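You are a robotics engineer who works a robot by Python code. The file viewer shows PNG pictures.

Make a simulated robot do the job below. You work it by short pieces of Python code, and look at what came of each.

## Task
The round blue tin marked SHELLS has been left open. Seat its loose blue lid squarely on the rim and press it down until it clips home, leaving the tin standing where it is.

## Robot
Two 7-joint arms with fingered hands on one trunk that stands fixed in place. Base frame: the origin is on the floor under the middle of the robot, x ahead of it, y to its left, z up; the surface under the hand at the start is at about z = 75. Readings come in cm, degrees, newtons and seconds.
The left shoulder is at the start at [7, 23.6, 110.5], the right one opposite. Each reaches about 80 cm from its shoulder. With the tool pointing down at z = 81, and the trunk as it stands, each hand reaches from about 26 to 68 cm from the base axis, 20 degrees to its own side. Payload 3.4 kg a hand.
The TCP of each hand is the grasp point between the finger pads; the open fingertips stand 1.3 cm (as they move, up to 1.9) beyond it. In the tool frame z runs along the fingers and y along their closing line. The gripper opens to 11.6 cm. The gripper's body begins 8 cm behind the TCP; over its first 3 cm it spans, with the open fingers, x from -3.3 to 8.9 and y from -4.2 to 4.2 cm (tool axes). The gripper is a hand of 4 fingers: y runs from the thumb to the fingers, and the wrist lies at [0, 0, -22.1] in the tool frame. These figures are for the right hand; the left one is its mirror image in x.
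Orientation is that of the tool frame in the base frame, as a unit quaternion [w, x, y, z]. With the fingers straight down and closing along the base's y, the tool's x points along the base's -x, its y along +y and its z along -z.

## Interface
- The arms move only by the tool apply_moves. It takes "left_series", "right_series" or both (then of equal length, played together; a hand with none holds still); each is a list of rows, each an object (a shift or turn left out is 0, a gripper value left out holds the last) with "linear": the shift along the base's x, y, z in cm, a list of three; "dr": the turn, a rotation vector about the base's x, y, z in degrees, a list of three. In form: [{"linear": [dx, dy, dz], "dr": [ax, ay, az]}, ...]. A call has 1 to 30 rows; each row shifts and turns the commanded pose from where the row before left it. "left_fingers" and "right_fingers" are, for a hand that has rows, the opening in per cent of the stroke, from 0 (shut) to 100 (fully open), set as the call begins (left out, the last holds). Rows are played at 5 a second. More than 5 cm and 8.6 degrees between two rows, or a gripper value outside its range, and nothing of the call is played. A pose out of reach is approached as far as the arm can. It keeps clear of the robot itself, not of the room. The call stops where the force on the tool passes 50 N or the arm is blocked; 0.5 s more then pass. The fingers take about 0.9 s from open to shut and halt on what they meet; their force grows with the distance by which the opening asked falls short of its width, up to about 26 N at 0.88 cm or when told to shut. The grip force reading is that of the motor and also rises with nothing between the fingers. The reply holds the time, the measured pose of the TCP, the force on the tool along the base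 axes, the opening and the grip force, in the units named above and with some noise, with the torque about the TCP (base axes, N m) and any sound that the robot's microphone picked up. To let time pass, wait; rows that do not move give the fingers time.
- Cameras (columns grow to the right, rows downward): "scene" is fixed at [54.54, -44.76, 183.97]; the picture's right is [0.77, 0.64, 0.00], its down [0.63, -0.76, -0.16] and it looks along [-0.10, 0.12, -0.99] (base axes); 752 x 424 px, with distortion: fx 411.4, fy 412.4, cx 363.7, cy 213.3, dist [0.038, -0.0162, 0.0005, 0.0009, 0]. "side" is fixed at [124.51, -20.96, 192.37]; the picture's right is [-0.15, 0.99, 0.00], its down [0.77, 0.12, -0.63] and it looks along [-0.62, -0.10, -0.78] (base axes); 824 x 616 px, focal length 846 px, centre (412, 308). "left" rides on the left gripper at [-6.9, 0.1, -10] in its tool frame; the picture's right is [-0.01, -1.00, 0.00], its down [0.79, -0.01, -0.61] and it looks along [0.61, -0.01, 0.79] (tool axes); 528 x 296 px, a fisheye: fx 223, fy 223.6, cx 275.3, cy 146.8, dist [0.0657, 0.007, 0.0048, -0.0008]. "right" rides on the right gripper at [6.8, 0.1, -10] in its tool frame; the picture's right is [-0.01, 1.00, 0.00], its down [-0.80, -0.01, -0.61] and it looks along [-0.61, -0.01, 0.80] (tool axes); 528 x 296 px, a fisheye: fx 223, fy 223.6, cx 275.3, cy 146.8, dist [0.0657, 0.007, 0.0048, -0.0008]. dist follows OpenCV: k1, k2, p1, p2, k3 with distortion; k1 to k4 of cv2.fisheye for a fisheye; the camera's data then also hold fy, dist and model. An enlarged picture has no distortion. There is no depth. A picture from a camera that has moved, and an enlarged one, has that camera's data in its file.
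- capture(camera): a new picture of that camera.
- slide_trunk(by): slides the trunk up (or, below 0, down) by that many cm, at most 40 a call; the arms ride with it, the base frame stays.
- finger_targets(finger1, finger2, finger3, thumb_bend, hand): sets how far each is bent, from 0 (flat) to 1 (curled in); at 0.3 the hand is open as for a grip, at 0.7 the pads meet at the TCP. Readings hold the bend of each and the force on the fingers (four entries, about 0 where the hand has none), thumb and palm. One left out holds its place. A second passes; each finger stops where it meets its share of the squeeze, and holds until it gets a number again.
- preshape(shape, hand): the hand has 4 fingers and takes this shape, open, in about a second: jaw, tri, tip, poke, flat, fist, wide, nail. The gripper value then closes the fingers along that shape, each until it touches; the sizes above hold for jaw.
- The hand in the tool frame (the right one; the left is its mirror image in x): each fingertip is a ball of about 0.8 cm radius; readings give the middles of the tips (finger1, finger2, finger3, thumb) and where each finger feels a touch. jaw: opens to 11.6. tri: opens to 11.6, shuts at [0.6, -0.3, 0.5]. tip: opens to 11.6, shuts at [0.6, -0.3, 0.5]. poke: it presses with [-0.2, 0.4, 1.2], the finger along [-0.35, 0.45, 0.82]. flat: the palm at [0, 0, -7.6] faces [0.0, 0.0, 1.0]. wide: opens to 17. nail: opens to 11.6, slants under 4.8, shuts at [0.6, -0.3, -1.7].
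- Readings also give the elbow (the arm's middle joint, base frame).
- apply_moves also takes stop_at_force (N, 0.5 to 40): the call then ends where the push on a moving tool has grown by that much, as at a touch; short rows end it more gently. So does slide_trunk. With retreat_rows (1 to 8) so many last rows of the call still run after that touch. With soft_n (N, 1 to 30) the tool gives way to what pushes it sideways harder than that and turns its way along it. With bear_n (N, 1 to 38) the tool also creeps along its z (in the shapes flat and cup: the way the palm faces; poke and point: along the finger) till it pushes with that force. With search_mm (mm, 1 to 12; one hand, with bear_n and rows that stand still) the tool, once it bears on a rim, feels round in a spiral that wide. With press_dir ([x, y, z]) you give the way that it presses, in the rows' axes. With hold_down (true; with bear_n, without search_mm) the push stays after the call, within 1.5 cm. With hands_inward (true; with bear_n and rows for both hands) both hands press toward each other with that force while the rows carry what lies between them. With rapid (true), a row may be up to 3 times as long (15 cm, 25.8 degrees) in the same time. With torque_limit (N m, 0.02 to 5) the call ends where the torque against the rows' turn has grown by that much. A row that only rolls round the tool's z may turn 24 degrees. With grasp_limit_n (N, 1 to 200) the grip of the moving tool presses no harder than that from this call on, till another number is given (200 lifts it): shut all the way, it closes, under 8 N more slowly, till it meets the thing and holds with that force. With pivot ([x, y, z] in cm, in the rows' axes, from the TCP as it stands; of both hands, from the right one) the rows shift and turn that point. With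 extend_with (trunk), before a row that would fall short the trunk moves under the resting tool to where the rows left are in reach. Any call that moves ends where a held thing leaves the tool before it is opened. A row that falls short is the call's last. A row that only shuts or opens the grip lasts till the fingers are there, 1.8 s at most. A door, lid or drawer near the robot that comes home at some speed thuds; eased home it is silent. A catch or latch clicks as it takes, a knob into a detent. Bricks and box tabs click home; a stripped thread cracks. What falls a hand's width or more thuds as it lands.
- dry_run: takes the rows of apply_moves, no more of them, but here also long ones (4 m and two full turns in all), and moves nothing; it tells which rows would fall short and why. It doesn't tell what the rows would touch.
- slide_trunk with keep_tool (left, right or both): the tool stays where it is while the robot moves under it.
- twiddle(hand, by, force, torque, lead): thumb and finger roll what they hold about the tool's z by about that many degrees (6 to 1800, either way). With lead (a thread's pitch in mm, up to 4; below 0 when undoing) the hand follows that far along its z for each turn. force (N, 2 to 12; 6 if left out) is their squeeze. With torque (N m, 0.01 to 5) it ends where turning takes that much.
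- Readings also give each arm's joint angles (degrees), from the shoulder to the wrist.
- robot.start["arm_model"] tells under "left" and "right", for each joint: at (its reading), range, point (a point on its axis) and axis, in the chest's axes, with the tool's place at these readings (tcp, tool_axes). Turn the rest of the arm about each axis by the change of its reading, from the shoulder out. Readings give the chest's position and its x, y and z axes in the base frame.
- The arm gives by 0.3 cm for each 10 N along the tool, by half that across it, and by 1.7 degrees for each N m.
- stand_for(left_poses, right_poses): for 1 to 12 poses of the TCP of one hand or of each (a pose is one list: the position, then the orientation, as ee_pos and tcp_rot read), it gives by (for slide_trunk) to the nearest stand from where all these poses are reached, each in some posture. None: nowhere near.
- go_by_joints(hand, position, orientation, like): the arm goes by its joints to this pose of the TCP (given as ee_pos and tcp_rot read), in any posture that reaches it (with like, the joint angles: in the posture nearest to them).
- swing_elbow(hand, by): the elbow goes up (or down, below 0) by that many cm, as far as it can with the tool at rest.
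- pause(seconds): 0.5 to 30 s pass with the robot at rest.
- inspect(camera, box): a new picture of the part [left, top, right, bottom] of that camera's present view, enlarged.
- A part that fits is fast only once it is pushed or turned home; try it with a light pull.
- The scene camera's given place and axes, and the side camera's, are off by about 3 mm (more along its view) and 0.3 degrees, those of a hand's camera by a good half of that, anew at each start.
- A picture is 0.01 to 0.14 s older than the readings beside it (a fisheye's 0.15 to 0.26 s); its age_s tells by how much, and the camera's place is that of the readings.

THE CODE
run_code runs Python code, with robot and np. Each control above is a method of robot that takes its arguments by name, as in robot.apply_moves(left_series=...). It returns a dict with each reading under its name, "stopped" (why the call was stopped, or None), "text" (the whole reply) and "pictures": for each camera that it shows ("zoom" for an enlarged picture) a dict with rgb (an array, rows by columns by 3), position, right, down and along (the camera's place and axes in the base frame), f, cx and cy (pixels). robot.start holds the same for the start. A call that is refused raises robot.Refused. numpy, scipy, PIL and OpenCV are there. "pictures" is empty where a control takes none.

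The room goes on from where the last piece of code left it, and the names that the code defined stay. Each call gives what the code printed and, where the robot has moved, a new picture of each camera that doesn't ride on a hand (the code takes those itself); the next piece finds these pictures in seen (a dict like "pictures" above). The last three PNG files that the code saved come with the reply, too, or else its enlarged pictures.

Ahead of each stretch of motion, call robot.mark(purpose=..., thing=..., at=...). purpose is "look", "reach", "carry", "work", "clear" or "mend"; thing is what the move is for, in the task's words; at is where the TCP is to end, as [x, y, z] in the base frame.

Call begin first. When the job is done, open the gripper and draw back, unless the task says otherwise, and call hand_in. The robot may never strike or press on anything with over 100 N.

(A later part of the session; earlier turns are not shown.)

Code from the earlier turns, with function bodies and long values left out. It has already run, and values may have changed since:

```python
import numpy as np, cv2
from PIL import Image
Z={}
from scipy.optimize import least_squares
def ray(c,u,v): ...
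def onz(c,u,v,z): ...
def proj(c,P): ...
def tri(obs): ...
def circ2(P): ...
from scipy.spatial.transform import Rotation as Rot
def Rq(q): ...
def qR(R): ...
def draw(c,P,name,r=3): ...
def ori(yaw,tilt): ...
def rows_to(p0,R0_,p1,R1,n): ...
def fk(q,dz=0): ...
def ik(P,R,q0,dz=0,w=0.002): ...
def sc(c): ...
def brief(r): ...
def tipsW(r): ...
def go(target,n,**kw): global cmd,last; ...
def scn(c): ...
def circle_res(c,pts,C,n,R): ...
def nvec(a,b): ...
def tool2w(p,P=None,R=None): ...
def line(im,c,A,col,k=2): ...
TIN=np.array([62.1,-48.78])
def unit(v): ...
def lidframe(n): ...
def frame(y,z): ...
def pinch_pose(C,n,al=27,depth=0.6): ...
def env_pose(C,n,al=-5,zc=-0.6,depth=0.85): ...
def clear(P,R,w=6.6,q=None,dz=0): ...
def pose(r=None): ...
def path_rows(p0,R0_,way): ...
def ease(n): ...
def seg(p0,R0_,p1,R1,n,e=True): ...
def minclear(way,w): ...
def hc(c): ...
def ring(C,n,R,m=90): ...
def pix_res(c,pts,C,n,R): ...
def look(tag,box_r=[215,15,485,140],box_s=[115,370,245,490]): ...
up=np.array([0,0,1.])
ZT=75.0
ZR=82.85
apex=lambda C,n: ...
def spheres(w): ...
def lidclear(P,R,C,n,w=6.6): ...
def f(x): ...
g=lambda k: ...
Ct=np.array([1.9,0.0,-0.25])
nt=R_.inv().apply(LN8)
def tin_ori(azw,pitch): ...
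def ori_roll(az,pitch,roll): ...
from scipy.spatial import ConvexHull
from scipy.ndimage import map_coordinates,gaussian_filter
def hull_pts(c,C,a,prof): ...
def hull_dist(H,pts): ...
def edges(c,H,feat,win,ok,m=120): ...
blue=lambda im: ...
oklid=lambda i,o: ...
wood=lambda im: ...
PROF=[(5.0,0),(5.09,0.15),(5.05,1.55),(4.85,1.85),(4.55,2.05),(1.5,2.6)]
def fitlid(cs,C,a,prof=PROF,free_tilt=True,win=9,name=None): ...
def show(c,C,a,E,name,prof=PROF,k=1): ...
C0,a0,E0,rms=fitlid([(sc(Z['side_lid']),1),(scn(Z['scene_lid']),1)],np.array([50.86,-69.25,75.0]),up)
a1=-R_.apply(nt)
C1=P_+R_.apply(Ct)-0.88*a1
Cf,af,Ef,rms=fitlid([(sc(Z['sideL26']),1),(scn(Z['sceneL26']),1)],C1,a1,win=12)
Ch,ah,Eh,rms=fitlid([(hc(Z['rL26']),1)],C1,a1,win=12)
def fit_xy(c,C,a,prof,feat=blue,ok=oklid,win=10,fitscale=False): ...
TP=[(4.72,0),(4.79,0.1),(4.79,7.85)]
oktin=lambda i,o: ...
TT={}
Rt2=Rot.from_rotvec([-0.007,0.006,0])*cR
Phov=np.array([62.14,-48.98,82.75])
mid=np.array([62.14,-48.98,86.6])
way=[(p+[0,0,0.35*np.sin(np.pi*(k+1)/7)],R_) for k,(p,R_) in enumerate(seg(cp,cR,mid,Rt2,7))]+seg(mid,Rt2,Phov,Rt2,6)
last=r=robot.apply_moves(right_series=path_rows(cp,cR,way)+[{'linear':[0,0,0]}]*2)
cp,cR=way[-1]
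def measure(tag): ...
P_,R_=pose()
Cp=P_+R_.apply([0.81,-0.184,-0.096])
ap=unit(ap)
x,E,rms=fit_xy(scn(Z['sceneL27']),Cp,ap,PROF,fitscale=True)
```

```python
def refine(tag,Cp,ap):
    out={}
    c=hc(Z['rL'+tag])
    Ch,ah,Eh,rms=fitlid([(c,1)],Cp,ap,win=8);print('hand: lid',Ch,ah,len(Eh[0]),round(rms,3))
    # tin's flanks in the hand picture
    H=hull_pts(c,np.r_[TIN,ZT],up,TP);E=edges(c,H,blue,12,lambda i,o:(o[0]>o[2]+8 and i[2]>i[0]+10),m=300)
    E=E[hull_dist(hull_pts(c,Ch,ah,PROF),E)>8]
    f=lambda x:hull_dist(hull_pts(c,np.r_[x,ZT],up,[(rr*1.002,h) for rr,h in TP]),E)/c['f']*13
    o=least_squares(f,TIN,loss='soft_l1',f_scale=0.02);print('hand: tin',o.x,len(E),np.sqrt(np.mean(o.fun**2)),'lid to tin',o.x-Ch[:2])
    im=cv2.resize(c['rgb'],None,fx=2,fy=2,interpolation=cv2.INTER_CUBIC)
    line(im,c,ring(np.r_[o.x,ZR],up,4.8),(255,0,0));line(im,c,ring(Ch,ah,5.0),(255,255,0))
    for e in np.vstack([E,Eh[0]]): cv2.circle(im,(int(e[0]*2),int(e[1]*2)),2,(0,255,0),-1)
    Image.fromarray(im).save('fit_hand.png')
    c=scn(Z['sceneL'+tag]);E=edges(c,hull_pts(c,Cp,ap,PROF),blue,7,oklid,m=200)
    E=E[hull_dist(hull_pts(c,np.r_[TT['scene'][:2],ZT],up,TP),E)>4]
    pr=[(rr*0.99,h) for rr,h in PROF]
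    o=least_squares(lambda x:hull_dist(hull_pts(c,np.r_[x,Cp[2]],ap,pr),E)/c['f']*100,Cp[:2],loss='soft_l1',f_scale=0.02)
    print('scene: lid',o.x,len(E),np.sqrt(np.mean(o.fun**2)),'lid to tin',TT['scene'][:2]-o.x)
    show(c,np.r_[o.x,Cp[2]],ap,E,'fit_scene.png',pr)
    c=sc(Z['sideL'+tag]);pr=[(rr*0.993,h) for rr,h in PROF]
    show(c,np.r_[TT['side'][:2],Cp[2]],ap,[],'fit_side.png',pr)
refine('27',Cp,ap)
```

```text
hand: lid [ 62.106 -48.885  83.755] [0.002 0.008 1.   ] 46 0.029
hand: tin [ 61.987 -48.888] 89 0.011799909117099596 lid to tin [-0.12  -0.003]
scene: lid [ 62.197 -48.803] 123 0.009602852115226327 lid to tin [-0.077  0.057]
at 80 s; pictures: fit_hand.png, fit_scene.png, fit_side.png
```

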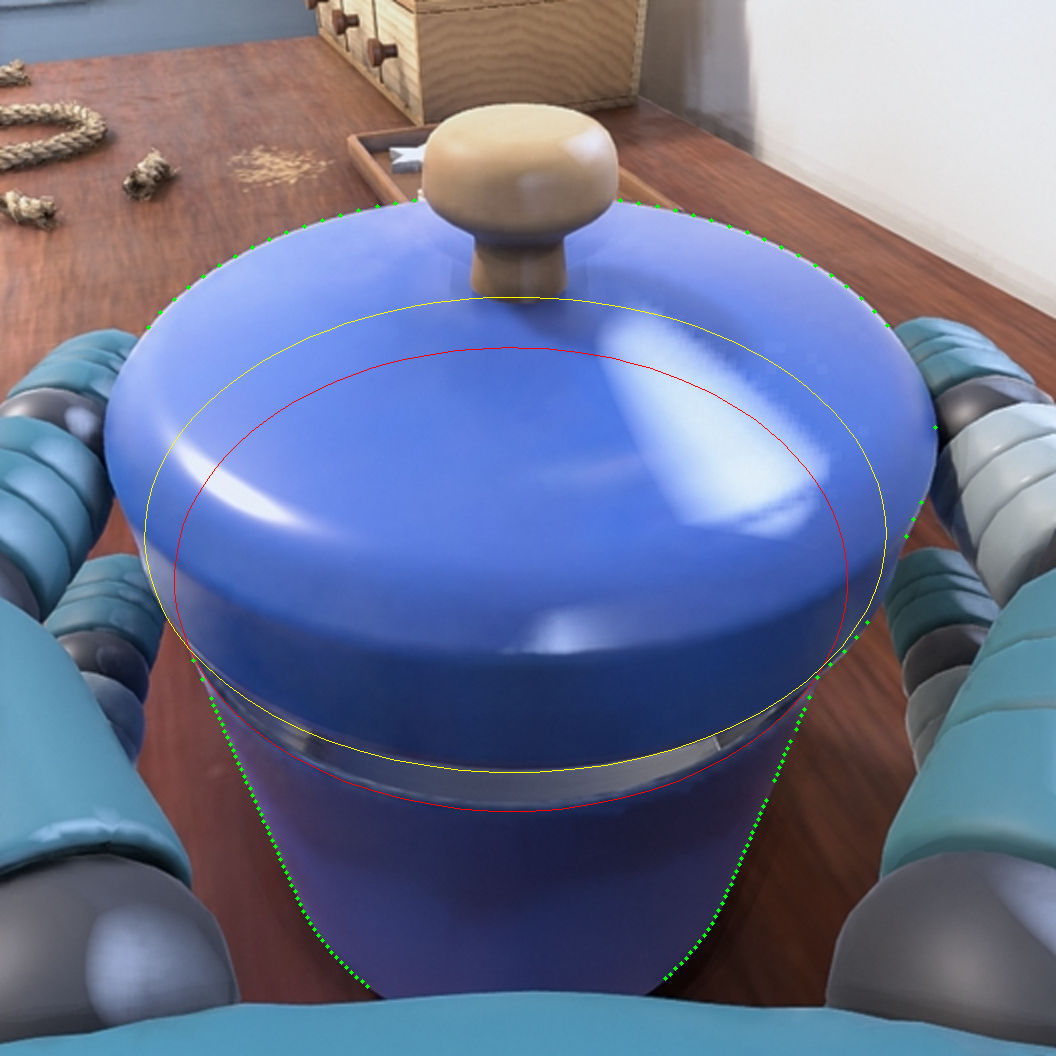

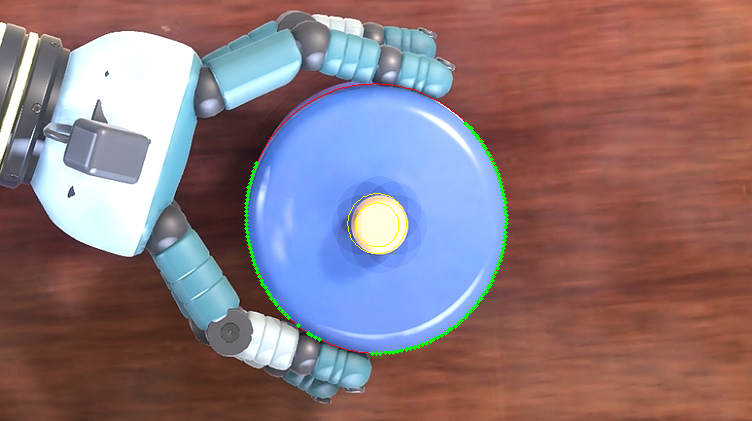

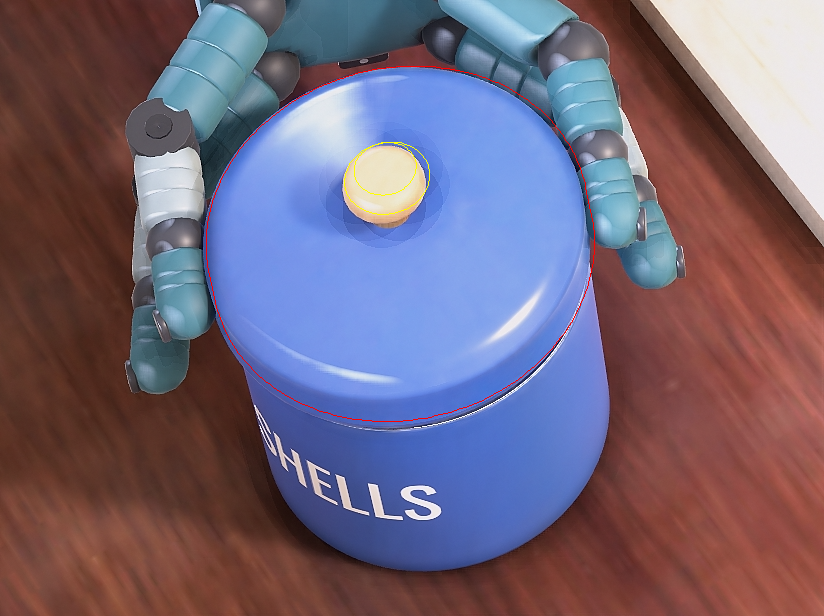

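```python
robot.mark(purpose='carry',thing='blue lid',at=[62.05,-48.93,80.6])
rows=[{'linear':[-0.095,0.045,-0.15]}]+[{'linear':[0,0,-0.2]}]*10
last=r=robot.apply_moves(right_series=rows,stop_at_force=3.0)
brief(r)
measure('28')
P_,R_=pose();print('lid by kinematics',P_+R_.apply([0.81,-0.184,-0.096]))
```

```text
time 82.3
stopped None
right_ee_pos [62.25, -48.89, 80.78]
right_tcp_rot [-0.132, 0.73, 0.15, 0.654]
right_force [-1.0, -1.0, -0.1]
right_moment [0.06, -0.02, -0.01]
right_gripper_width 9.87
right_grip_force 4.6
right_bend [0.36, 0.28, 0.3, 0.36]
right_finger forces [4.6, 0.0, 0.0, 0.0, 4.6, 0.0]
right_fingertips [[1.93, 5.71, 0.47], [-1.87, 6.8, 0.08], [-1.88, -6.65, 0.2], [1.79, -5.69, 0.58]]
right_joint angles [66.3, 76.6, -92.7, 67.1, 30.7, 37.6, 144.5]
["right joints allow a turn about the tool's z of: [30.0, -360.0]"]
lid by kinematics [ 62.171 -48.72   81.595]
at 82 s; pictures: scene, side, sideL28.png, sceneL28.png, rL28.png
```

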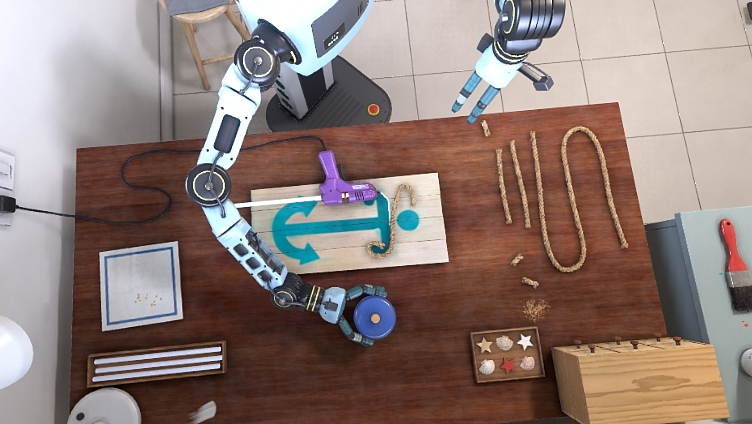

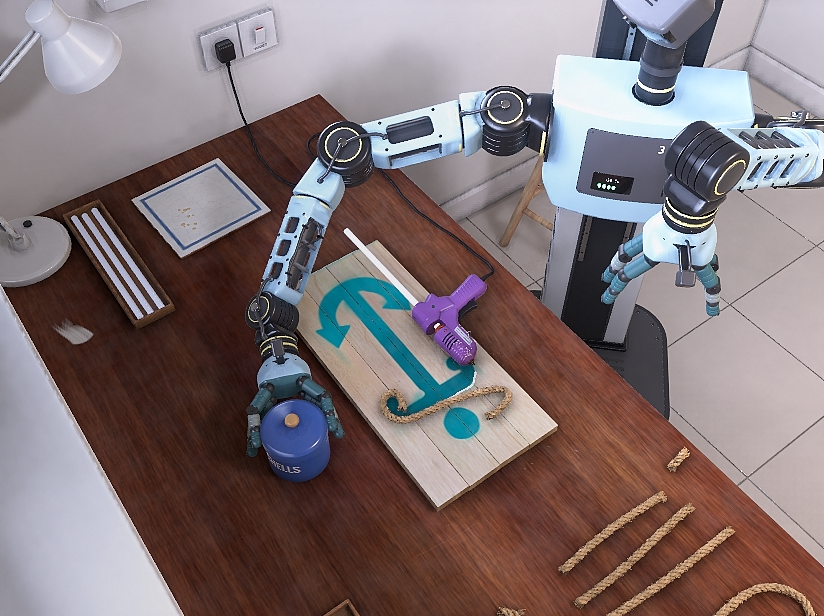

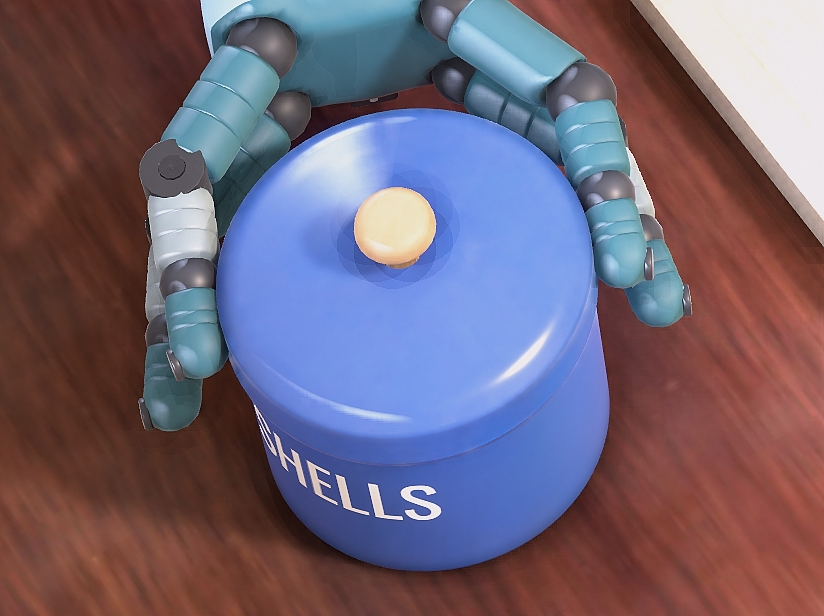

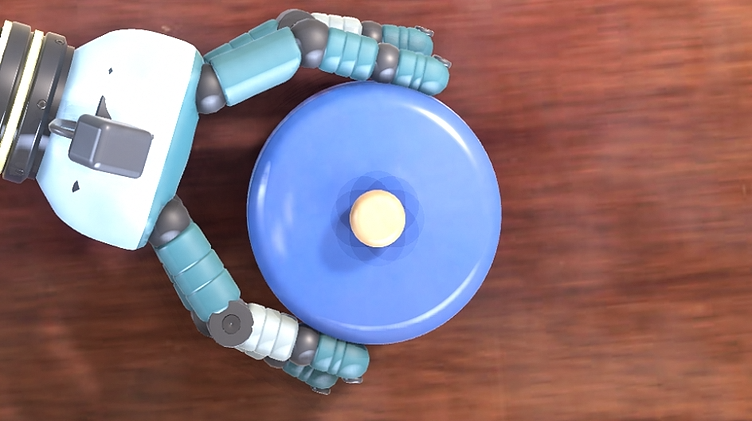

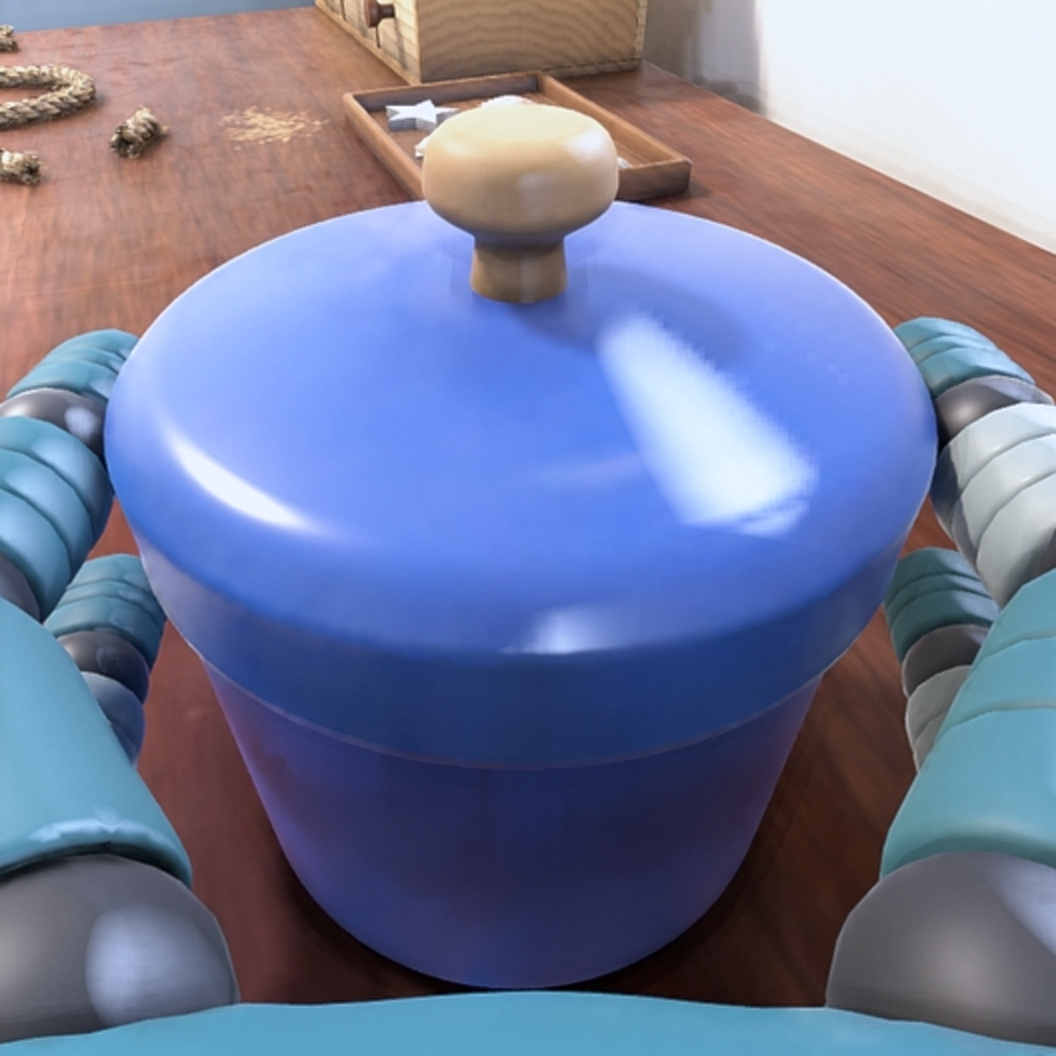

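```python
robot.mark(purpose='carry',thing='blue lid',at=[62.1,-48.9,80.4])
last=r=robot.apply_moves(right_series=[{'linear':[0,0,-0.1]}]*5+[{'linear':[0,0,0]}]*2,stop_at_force=3.0)
brief(r)
measure('29')
P_,R_=pose();print('lid by kinematics',P_+R_.apply([0.81,-0.184,-0.096]))
Image.fromarray(cv2.resize(np.dstack([g('rL28'),g('rL29'),g('rL29')]),None,fx=2,fy=2,interpolation=cv2.INTER_CUBIC)).save('diff29.png')
```

```text
time 83.7
stopped stopped in row 4 (right hand): the force on the tool changed by as much as was asked; the commanded pose now lies on the row's line, as far along as the tool got
right_ee_pos [62.13, -49.05, 80.53]
right_tcp_rot [-0.131, 0.731, 0.151, 0.653]
right_force [-0.8, 1.2, 1.2]
right_moment [-0.05, 0.01, -0.01]
right_gripper_width 9.87
right_grip_force 4.9
right_bend [0.37, 0.28, 0.3, 0.36]
right_finger forces [4.5, 0.1, 0.0, 0.1, 4.8, 0.0]
right_fingertips [[1.93, 5.71, 0.47], [-1.87, 6.8, 0.08], [-1.88, -6.65, 0.2], [1.79, -5.69, 0.58]]
right_joint angles [65.9, 76.4, -92.6, 66.8, 30.9, 37.8, 144.1]
["right joints allow a turn about the tool's z of: [30.0, -360.0]", "stopped in row 4 (right hand): the force on the tool changed by as much as was asked; the commanded pose now lies on the row's line, as far along as the tool got"]
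lid by kinematics [ 62.053 -48.878  81.345]
at 84 s; pictures: scene, side, sceneL29.png, rL29.png, diff29.png
```

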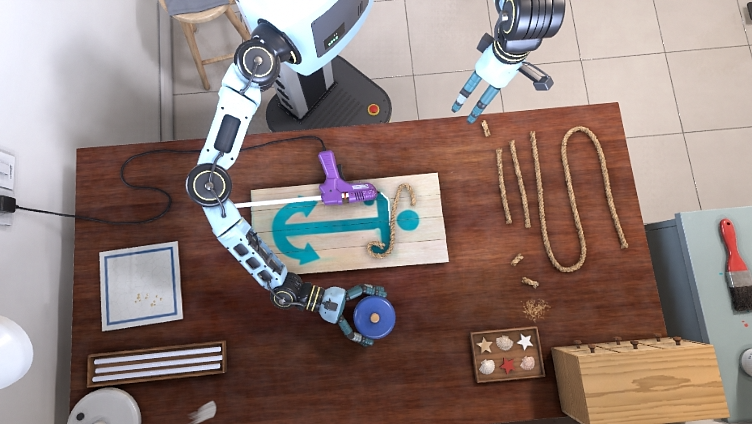

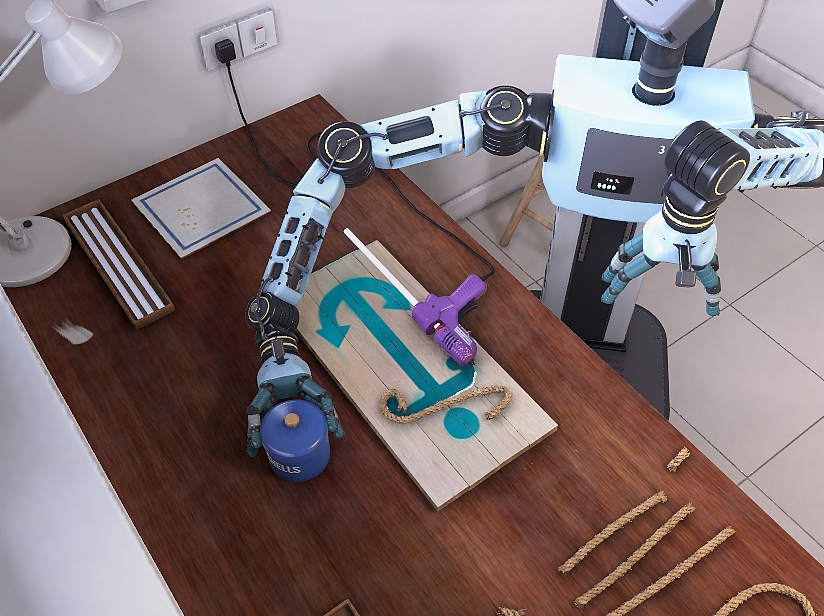

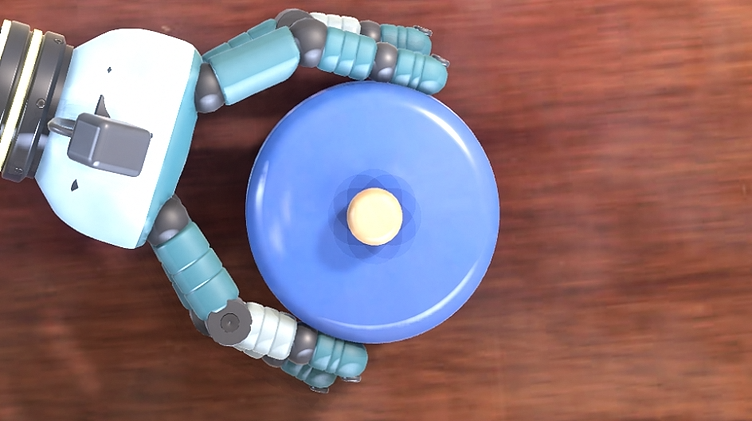

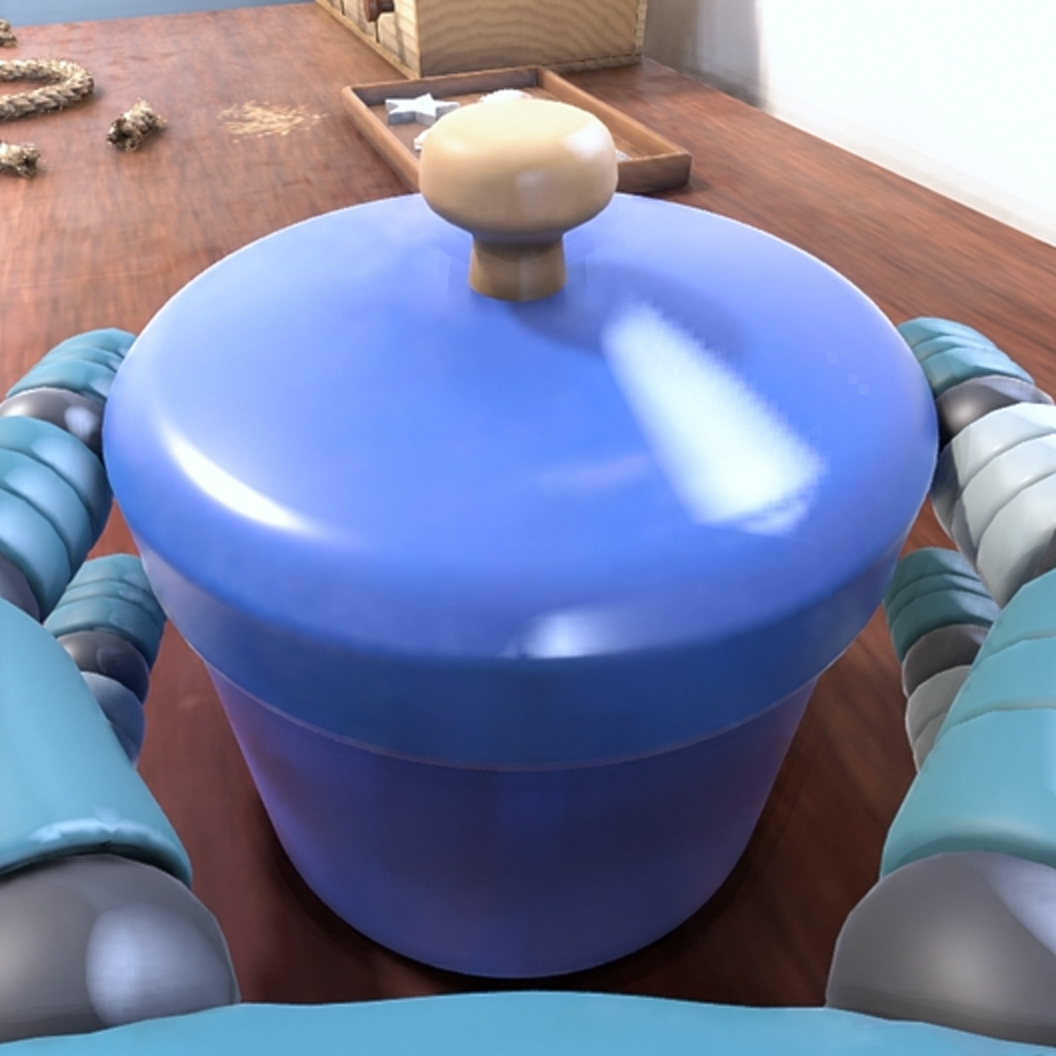

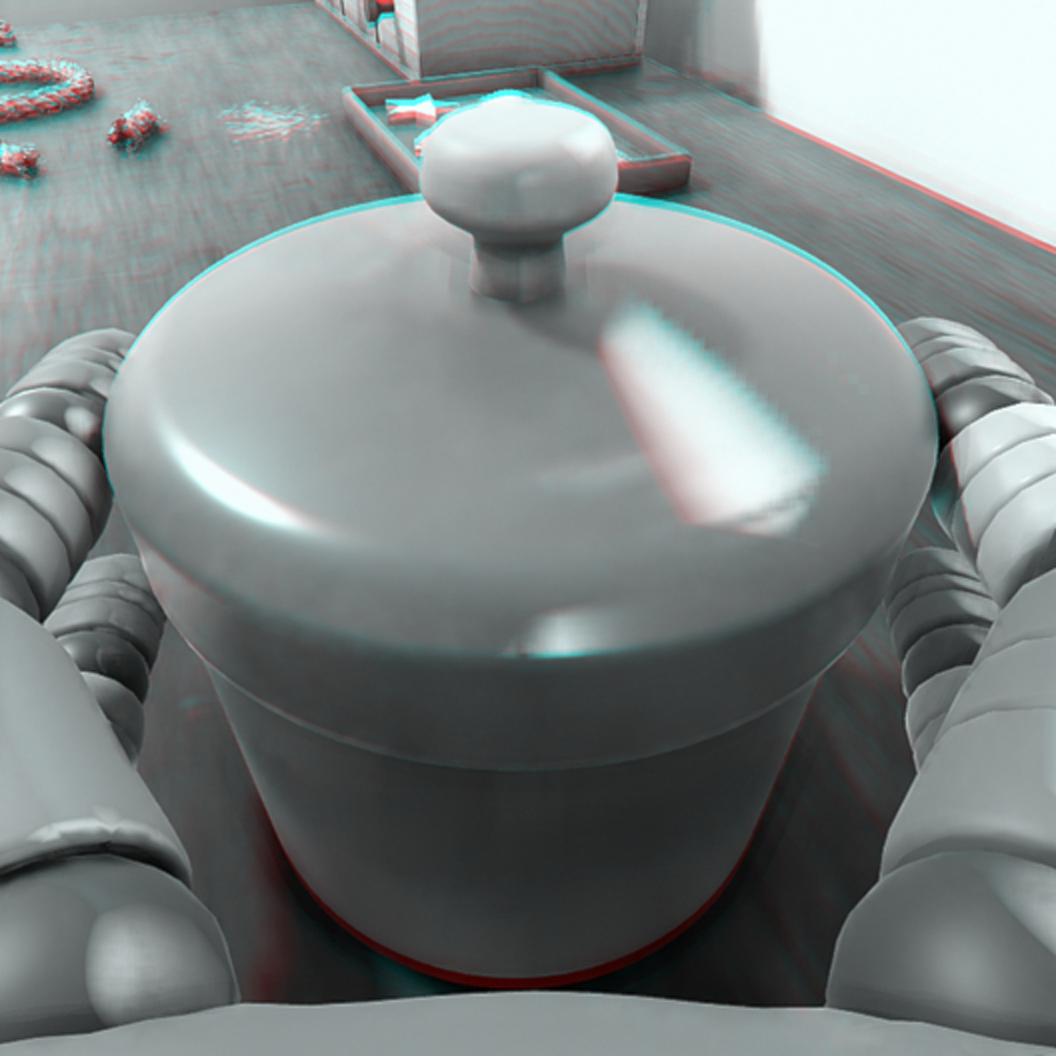

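```python
cp,cR=pose()
axis=np.array([62.13,-48.82]);zl=81.4
ballpt=np.array([-1.9,0,0.5])
Ptouch=np.r_[axis,zl+2.42+0.8]-cR.apply(ballpt)
Pabove=Ptouch+[0,0,0.9]
wayU=seg(cp,cR,Pabove,cR,7)
print(Ptouch,[lidclear(p,R_,np.r_[axis,zl],-up,7.2) for p,R_ in wayU],minclear(wayU,7.2),lidclear(Pabove,cR,np.r_[axis,zl],-up,2.6))
robot.mark(purpose='reach',thing='blue lid',at=[float(x) for x in Ptouch])
last=r=robot.apply_moves(right_series=[{'linear':[0,0,0]}]*4+path_rows(cp,cR,wayU),right_fingers=76,grasp_limit_n=200);cp=Pabove
brief(r)
if r['stopped'] is None:
    last=r=robot.apply_moves(right_series=[{'linear':[0,0,0]}]*5,right_fingers=22)
    brief(r);print(tipsW(r))
Z['sideL30']=robot.inspect(camera='side',box=[230,360,360,490])['pictures']['zoom'];Image.fromarray(Z['sideL30']['rgb']).save('sideL30.png')
Z['sceneL30']=robot.inspect(camera='scene',box=[340,282,410,352])['pictures']['zoom'];Image.fromarray(Z['sceneL30']['rgb']).save('sceneL30.png')
R30=robot.capture(camera='right')['pictures']['right'];Image.fromarray(R30['rgb']).resize((1056,592),Image.LANCZOS).save('r30.png')
```

```text
[ 61.867 -48.92   86.564] [np.float64(0.68), np.float64(1.03), np.float64(0.87), np.float64(0.92), np.float64(1.28), np.float64(1.92), np.float64(2.47)] {'table': 1.6, 'tin': 0.9, 'board': 2.6, 'gun': 15.1, 'wall': 18.3} 0.93
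time 87.1
stopped None
right_ee_pos [61.92, -48.89, 87.48]
right_tcp_rot [-0.132, 0.73, 0.151, 0.653]
right_force [0.5, -0.4, -0.2]
right_moment [-0.02, 0.01, -0.01]
right_gripper_width 12.72
right_grip_force 0.0
right_bend [0.23, 0.23, 0.23, 0.29]
right_finger forces [0.1, 0.0, 0.0, 0.1, 0.0, 0.1]
right_fingertips [[1.88, 7.3, 0.05], [-1.85, 7.28, 0.12], [-1.89, -7.34, 0.14], [1.81, -7.3, 0.14]]
right_joint angles [75.3, 83.1, -91.8, 75.3, 16.8, 32.0, 159.0]
["right joints allow a turn about the tool's z of: [10.0, -340.0]", 'heard: snap']
time 89.6
stopped None
right_ee_pos [61.92, -48.89, 87.5]
right_tcp_rot [-0.131, 0.731, 0.15, 0.653]
right_force [1.2, 0.6, 0.3]
right_moment [0.03, 0.03, 0.0]
right_gripper_width 3.7
right_grip_force 0.1
right_bend [0.57, 0.57, 0.57, 0.57]
right_finger forces [0.0, 0.1, 0.1, 0.1, 0.0, 0.0]
right_fingertips [[1.89, 2.65, 0.59], [-1.86, 2.75, 0.5], [-1.91, -2.7, 0.56], [1.75, -2.64, 0.47]]
right_joint angles [75.3, 83.0, -91.7, 75.3, 16.9, 32.1, 158.9]
["right joints allow a turn about the tool's z of: [10.0, -340.0]"]
[[ 63.688 -51.01   89.323]
 [ 63.26  -51.318  85.607]
 [ 61.183 -46.279  85.527]
 [ 61.499 -46.193  89.174]]
at 90 s; pictures: scene, side, sideL30.png, sceneL30.png, r30.png
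```

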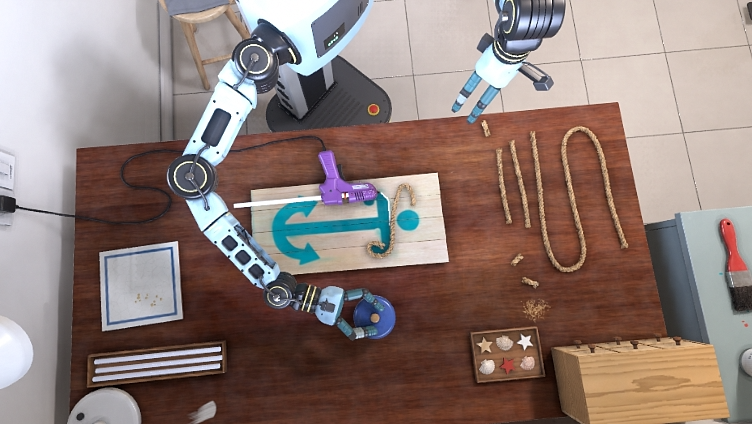

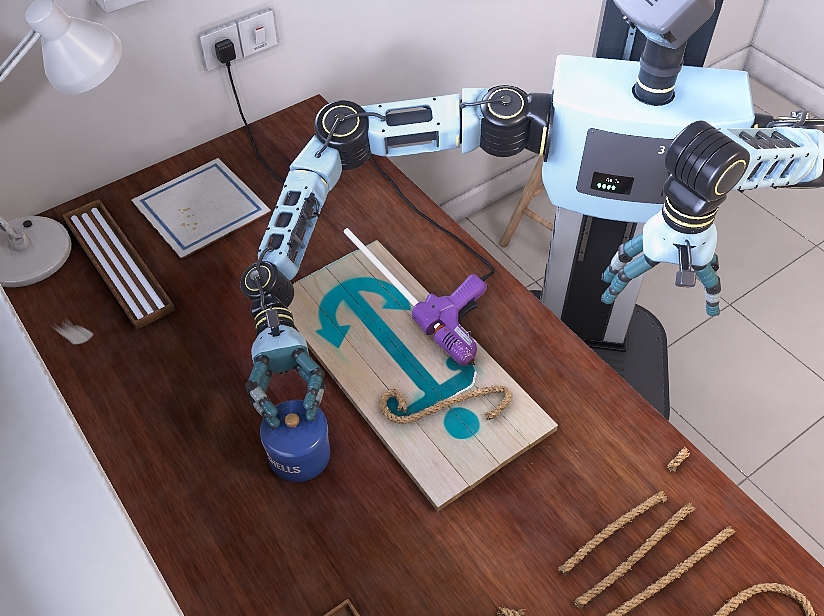

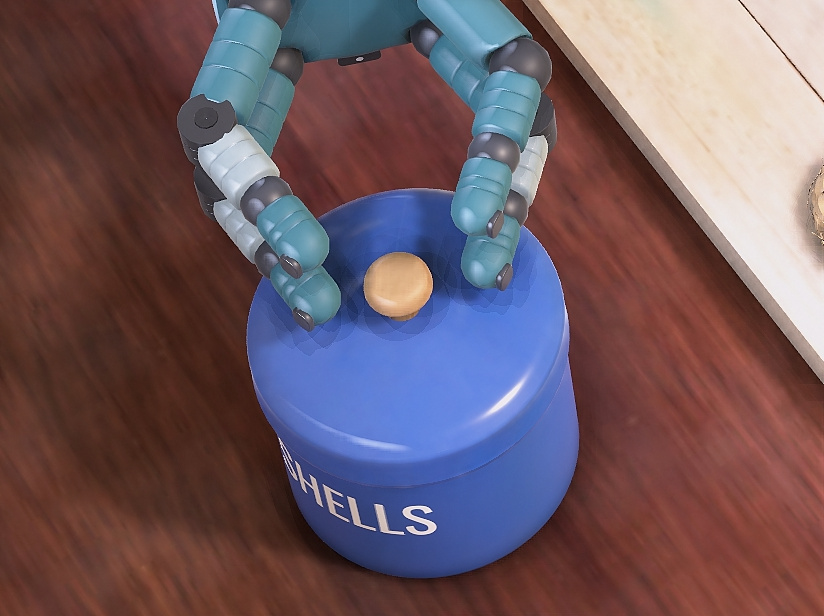

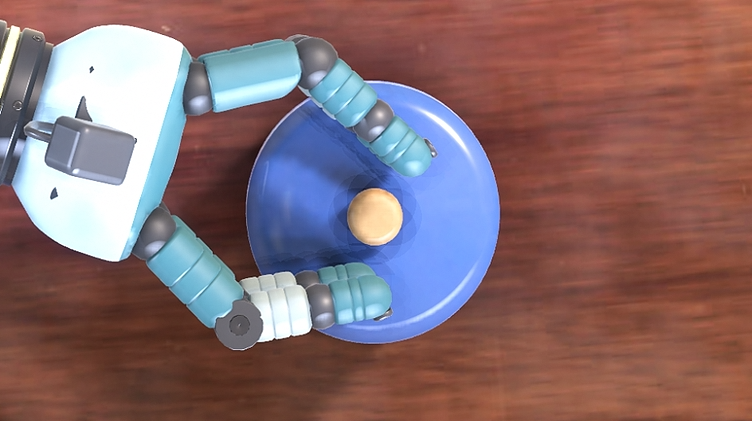

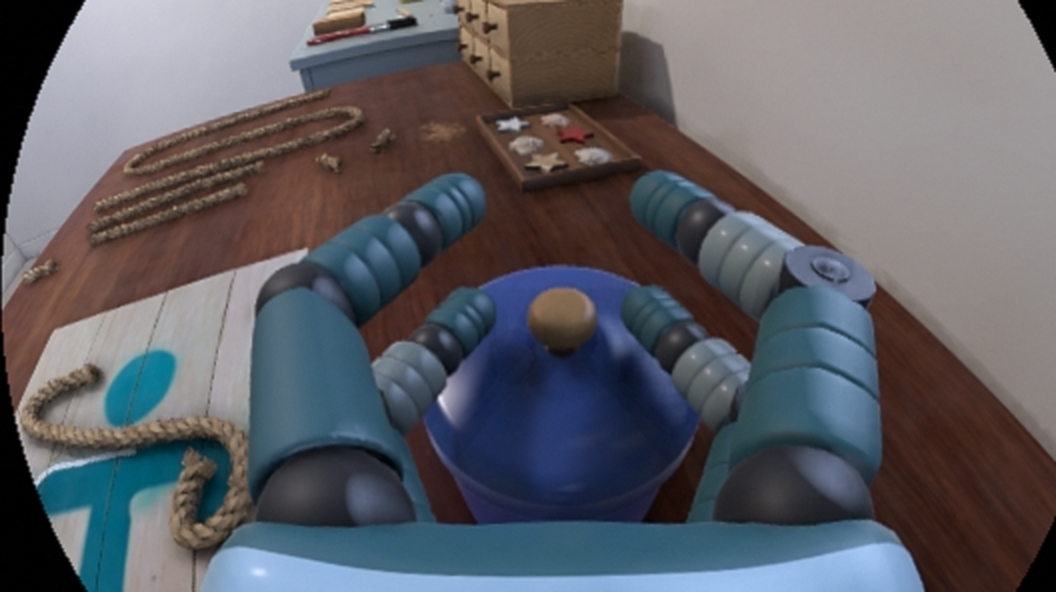

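```python
robot.mark(purpose='work',thing='blue lid',at=[float(x) for x in Ptouch])
last=r=robot.apply_moves(right_series=[{'linear':[0,0,-0.2]}]*7,stop_at_force=4)
brief(r)
if r['stopped']:
    last=r=robot.apply_moves(right_series=[{'linear':[0,0,0]}]*8,bear_n=22,press_dir=[0,0,-1])
    brief(r)
Z['sideL31']=robot.inspect(camera='side',box=[230,360,360,490])['pictures']['zoom'];Image.fromarray(Z['sideL31']['rgb']).save('sideL31.png')
Image.fromarray(np.dstack([g('sideL30'),g('sideL31'),g('sideL31')])).save('diff31.png')
```

```text
time 91.6
stopped stopped in row 7 (right hand): the force on the tool changed by as much as was asked; the commanded pose now lies on the row's line, as far along as the tool got
right_ee_pos [61.83, -48.79, 86.8]
right_tcp_rot [-0.132, 0.73, 0.152, 0.653]
right_force [-0.7, 0.2, 3.3]
right_moment [-0.05, 0.01, 0.01]
right_gripper_width 3.72
right_grip_force 0.0
right_bend [0.57, 0.57, 0.57, 0.57]
right_finger forces [0.1, 2.6, 0.6, 0.0, 0.0, 0.0]
right_fingertips [[1.89, 2.65, 0.59], [-1.86, 2.75, 0.5], [-1.91, -2.7, 0.56], [1.75, -2.64, 0.47]]
right_joint angles [73.7, 82.4, -91.5, 74.7, 19.1, 32.5, 156.4]
["right joints allow a turn about the tool's z of: [20.0, -340.0]", "stopped in row 7 (right hand): the force on the tool changed by as much as was asked; the commanded pose now lies on the row's line, as far along as the tool got"]
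time 93.7
stopped None
right_ee_pos [61.95, -48.74, 86.59]
right_tcp_rot [-0.127, 0.726, 0.153, 0.659]
right_force [-0.4, -0.7, 21.4]
right_moment [-0.21, -0.14, -0.06]
right_gripper_width 3.76
right_grip_force 0.0
right_bend [0.57, 0.57, 0.57, 0.57]
right_finger forces [0.0, 15.3, 5.6, 0.0, 0.1, 0.1]
right_fingertips [[1.89, 2.65, 0.59], [-1.86, 2.75, 0.5], [-1.93, -2.66, 0.37], [1.75, -2.64, 0.47]]
right_joint angles [72.3, 81.6, -91.0, 73.4, 21.3, 33.3, 153.8]
["right joints allow a turn about the tool's z of: [20.0, -360.0]"]
at 94 s; pictures: scene, side, sideL31.png, diff31.png
```

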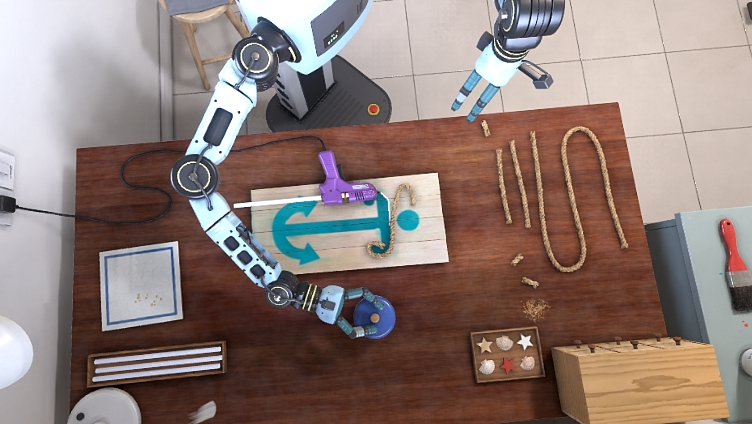

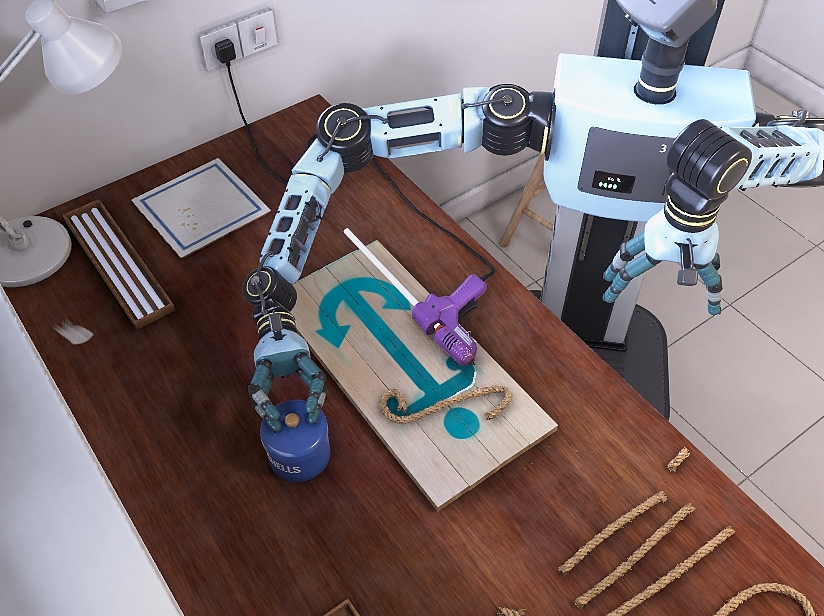

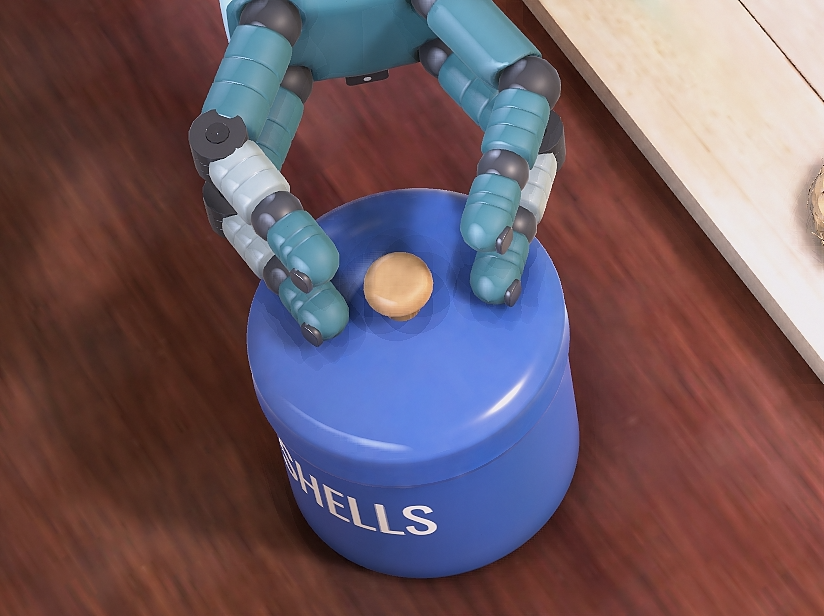

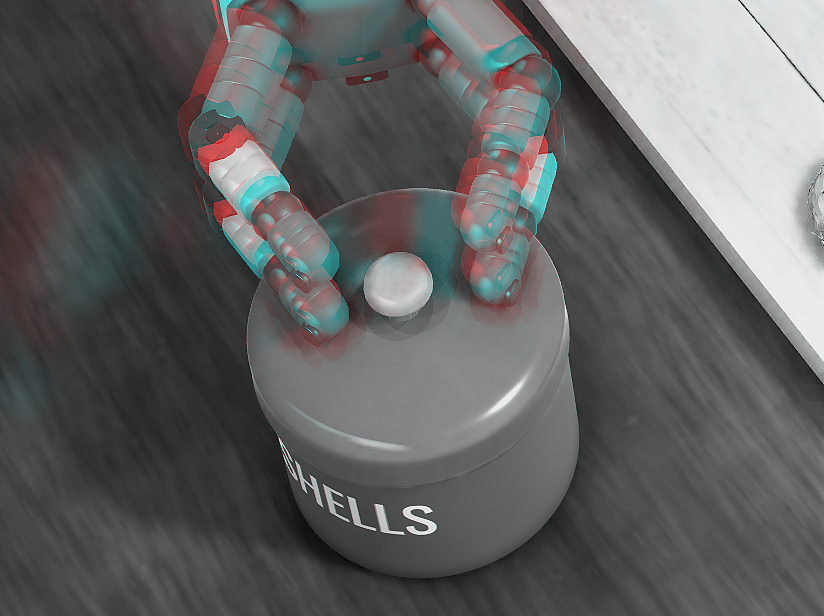

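```python
robot.mark(purpose='work',thing='blue lid',at=[61.9,-48.8,86.5])
last=r=robot.apply_moves(right_series=[{'linear':[0,0,0]}]*6,bear_n=34,press_dir=[0,0,-1])
brief(r)
Z['sideL32']=robot.inspect(camera='side',box=[230,360,360,490])['pictures']['zoom']
Image.fromarray(np.dstack([g('sideL30'),g('sideL32'),g('sideL32')])).save('diff32.png')
```

```text
time 95.2
stopped None
right_ee_pos [61.64, -48.69, 86.44]
right_tcp_rot [-0.126, 0.723, 0.155, 0.662]
right_force [0.7, -1.8, 33.9]
right_moment [-0.37, -0.26, -0.06]
right_gripper_width 3.67
right_grip_force 0.1
right_bend [0.57, 0.56, 0.57, 0.57]
right_finger forces [0.0, 23.2, 9.6, 0.0, 0.0, 0.1]
right_fingertips [[1.89, 2.65, 0.59], [-1.91, 2.8, 0.53], [-1.95, -2.75, 0.48], [1.75, -2.64, 0.47]]
right_joint angles [71.4, 81.3, -90.6, 73.2, 22.9, 33.6, 152.0]
["right joints allow a turn about the tool's z of: [20.0, -360.0]"]
at 95 s; pictures: scene, side, diff32.png
```

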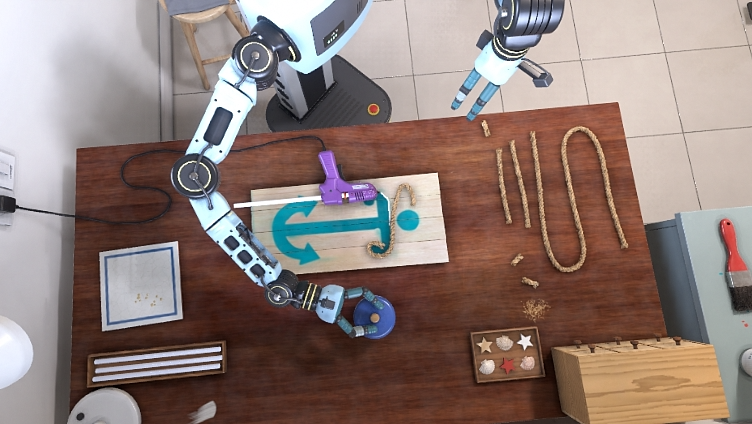

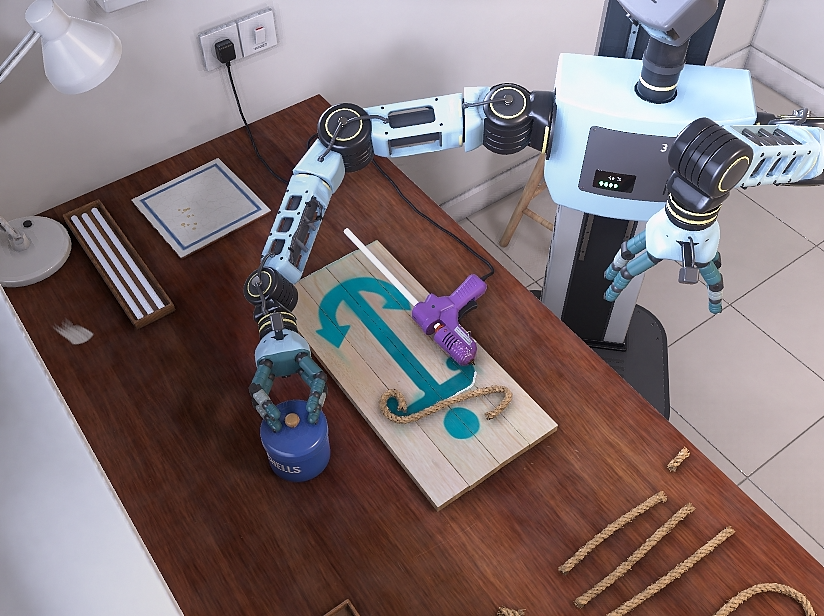

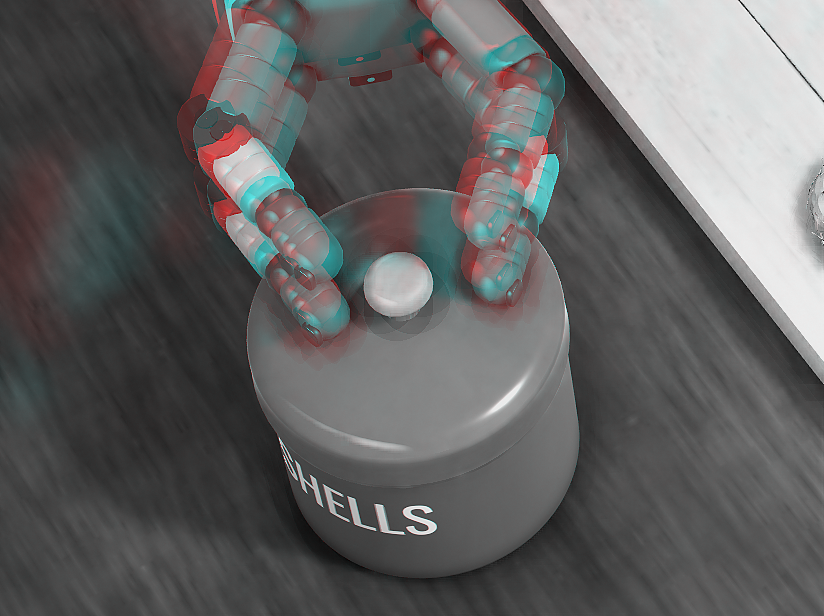

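```python
cp,cR=pose()
P_a=cp+[0,0,3.6]
wayA=seg(cp,cR,P_a,cR,5)
Pend=np.array([48.5,-53.0,97.0]);Rend=ori_roll(20,16,160)
wayB=seg(P_a,cR,Pend,Rend,9)
print(minclear(wayB,6.6),[lidclear(p,R_,np.r_[axis,zl],-up,5) for p,R_ in wayB])
d=robot.dry_run(right_series=path_rows(cp,cR,wayA+wayB))['text'];print(d)
robot.mark(purpose='clear',thing='blue lid',at=[float(x) for x in Pend])
last=r=robot.apply_moves(right_series=path_rows(cp,cR,wayA));brief(r)
if 'fall short' not in d and r['stopped'] is None and r['right_ee_pos'][2]>88.6:
    last=r=robot.apply_moves(right_series=path_rows(P_a,cR,wayB),right_fingers=70);brief(r)
Z['sideF']=robot.inspect(camera='side',box=[240,380,350,490])['pictures']['zoom']
Z['sceneF']=robot.inspect(camera='scene',box=[340,282,410,352])['pictures']['zoom']
Image.fromarray(Z['sideF']['rgb']).save('sideF.png');Image.fromarray(Z['sceneF']['rgb']).save('sceneF.png')
RF=robot.capture(camera='right')['pictures']['right'];Image.fromarray(RF['rgb']).resize((1056,592),Image.LANCZOS).save('rF.png')
```

```text
{'table': 10.9, 'tin': 5.0, 'board': 10.9, 'gun': 17.3, 'wall': 19.8} [np.float64(4.59), np.float64(5.18), np.float64(6.03), np.float64(7.18), np.float64(8.6), np.float64(10.15), np.float64(11.67), np.float64(13.0), np.float64(13.98)]
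every row is in reach
right fingertips at the last pose, as now bent (base frame): [[50.5, -54.6, 97.8], [50.0, -56.2, 94.4], [47.7, -51.5, 92.7], [48.3, -50.1, 96.1]]
time 96.7
stopped None
right_ee_pos [61.76, -48.83, 88.44]
right_tcp_rot [-0.131, 0.732, 0.15, 0.651]
right_force [-0.2, -0.1, 0.3]
right_moment [-0.03, -0.01, -0.03]
right_gripper_width 3.63
right_grip_force 0.2
right_bend [0.57, 0.58, 0.57, 0.57]
right_finger forces [0.0, 0.1, 0.0, 0.1, 0.0, 0.0]
right_fingertips [[1.89, 2.65, 0.59], [-1.95, 2.6, 0.51], [-1.89, -2.62, 0.53], [1.75, -2.64, 0.47]]
right_joint angles [75.9, 83.8, -90.6, 76.3, 13.6, 31.2, 162.3]
["right joints allow a turn about the tool's z of: [10.0, -340.0]"]
at 97 s; pictures: scene, side, sideF.png, sceneF.png, rF.png
```

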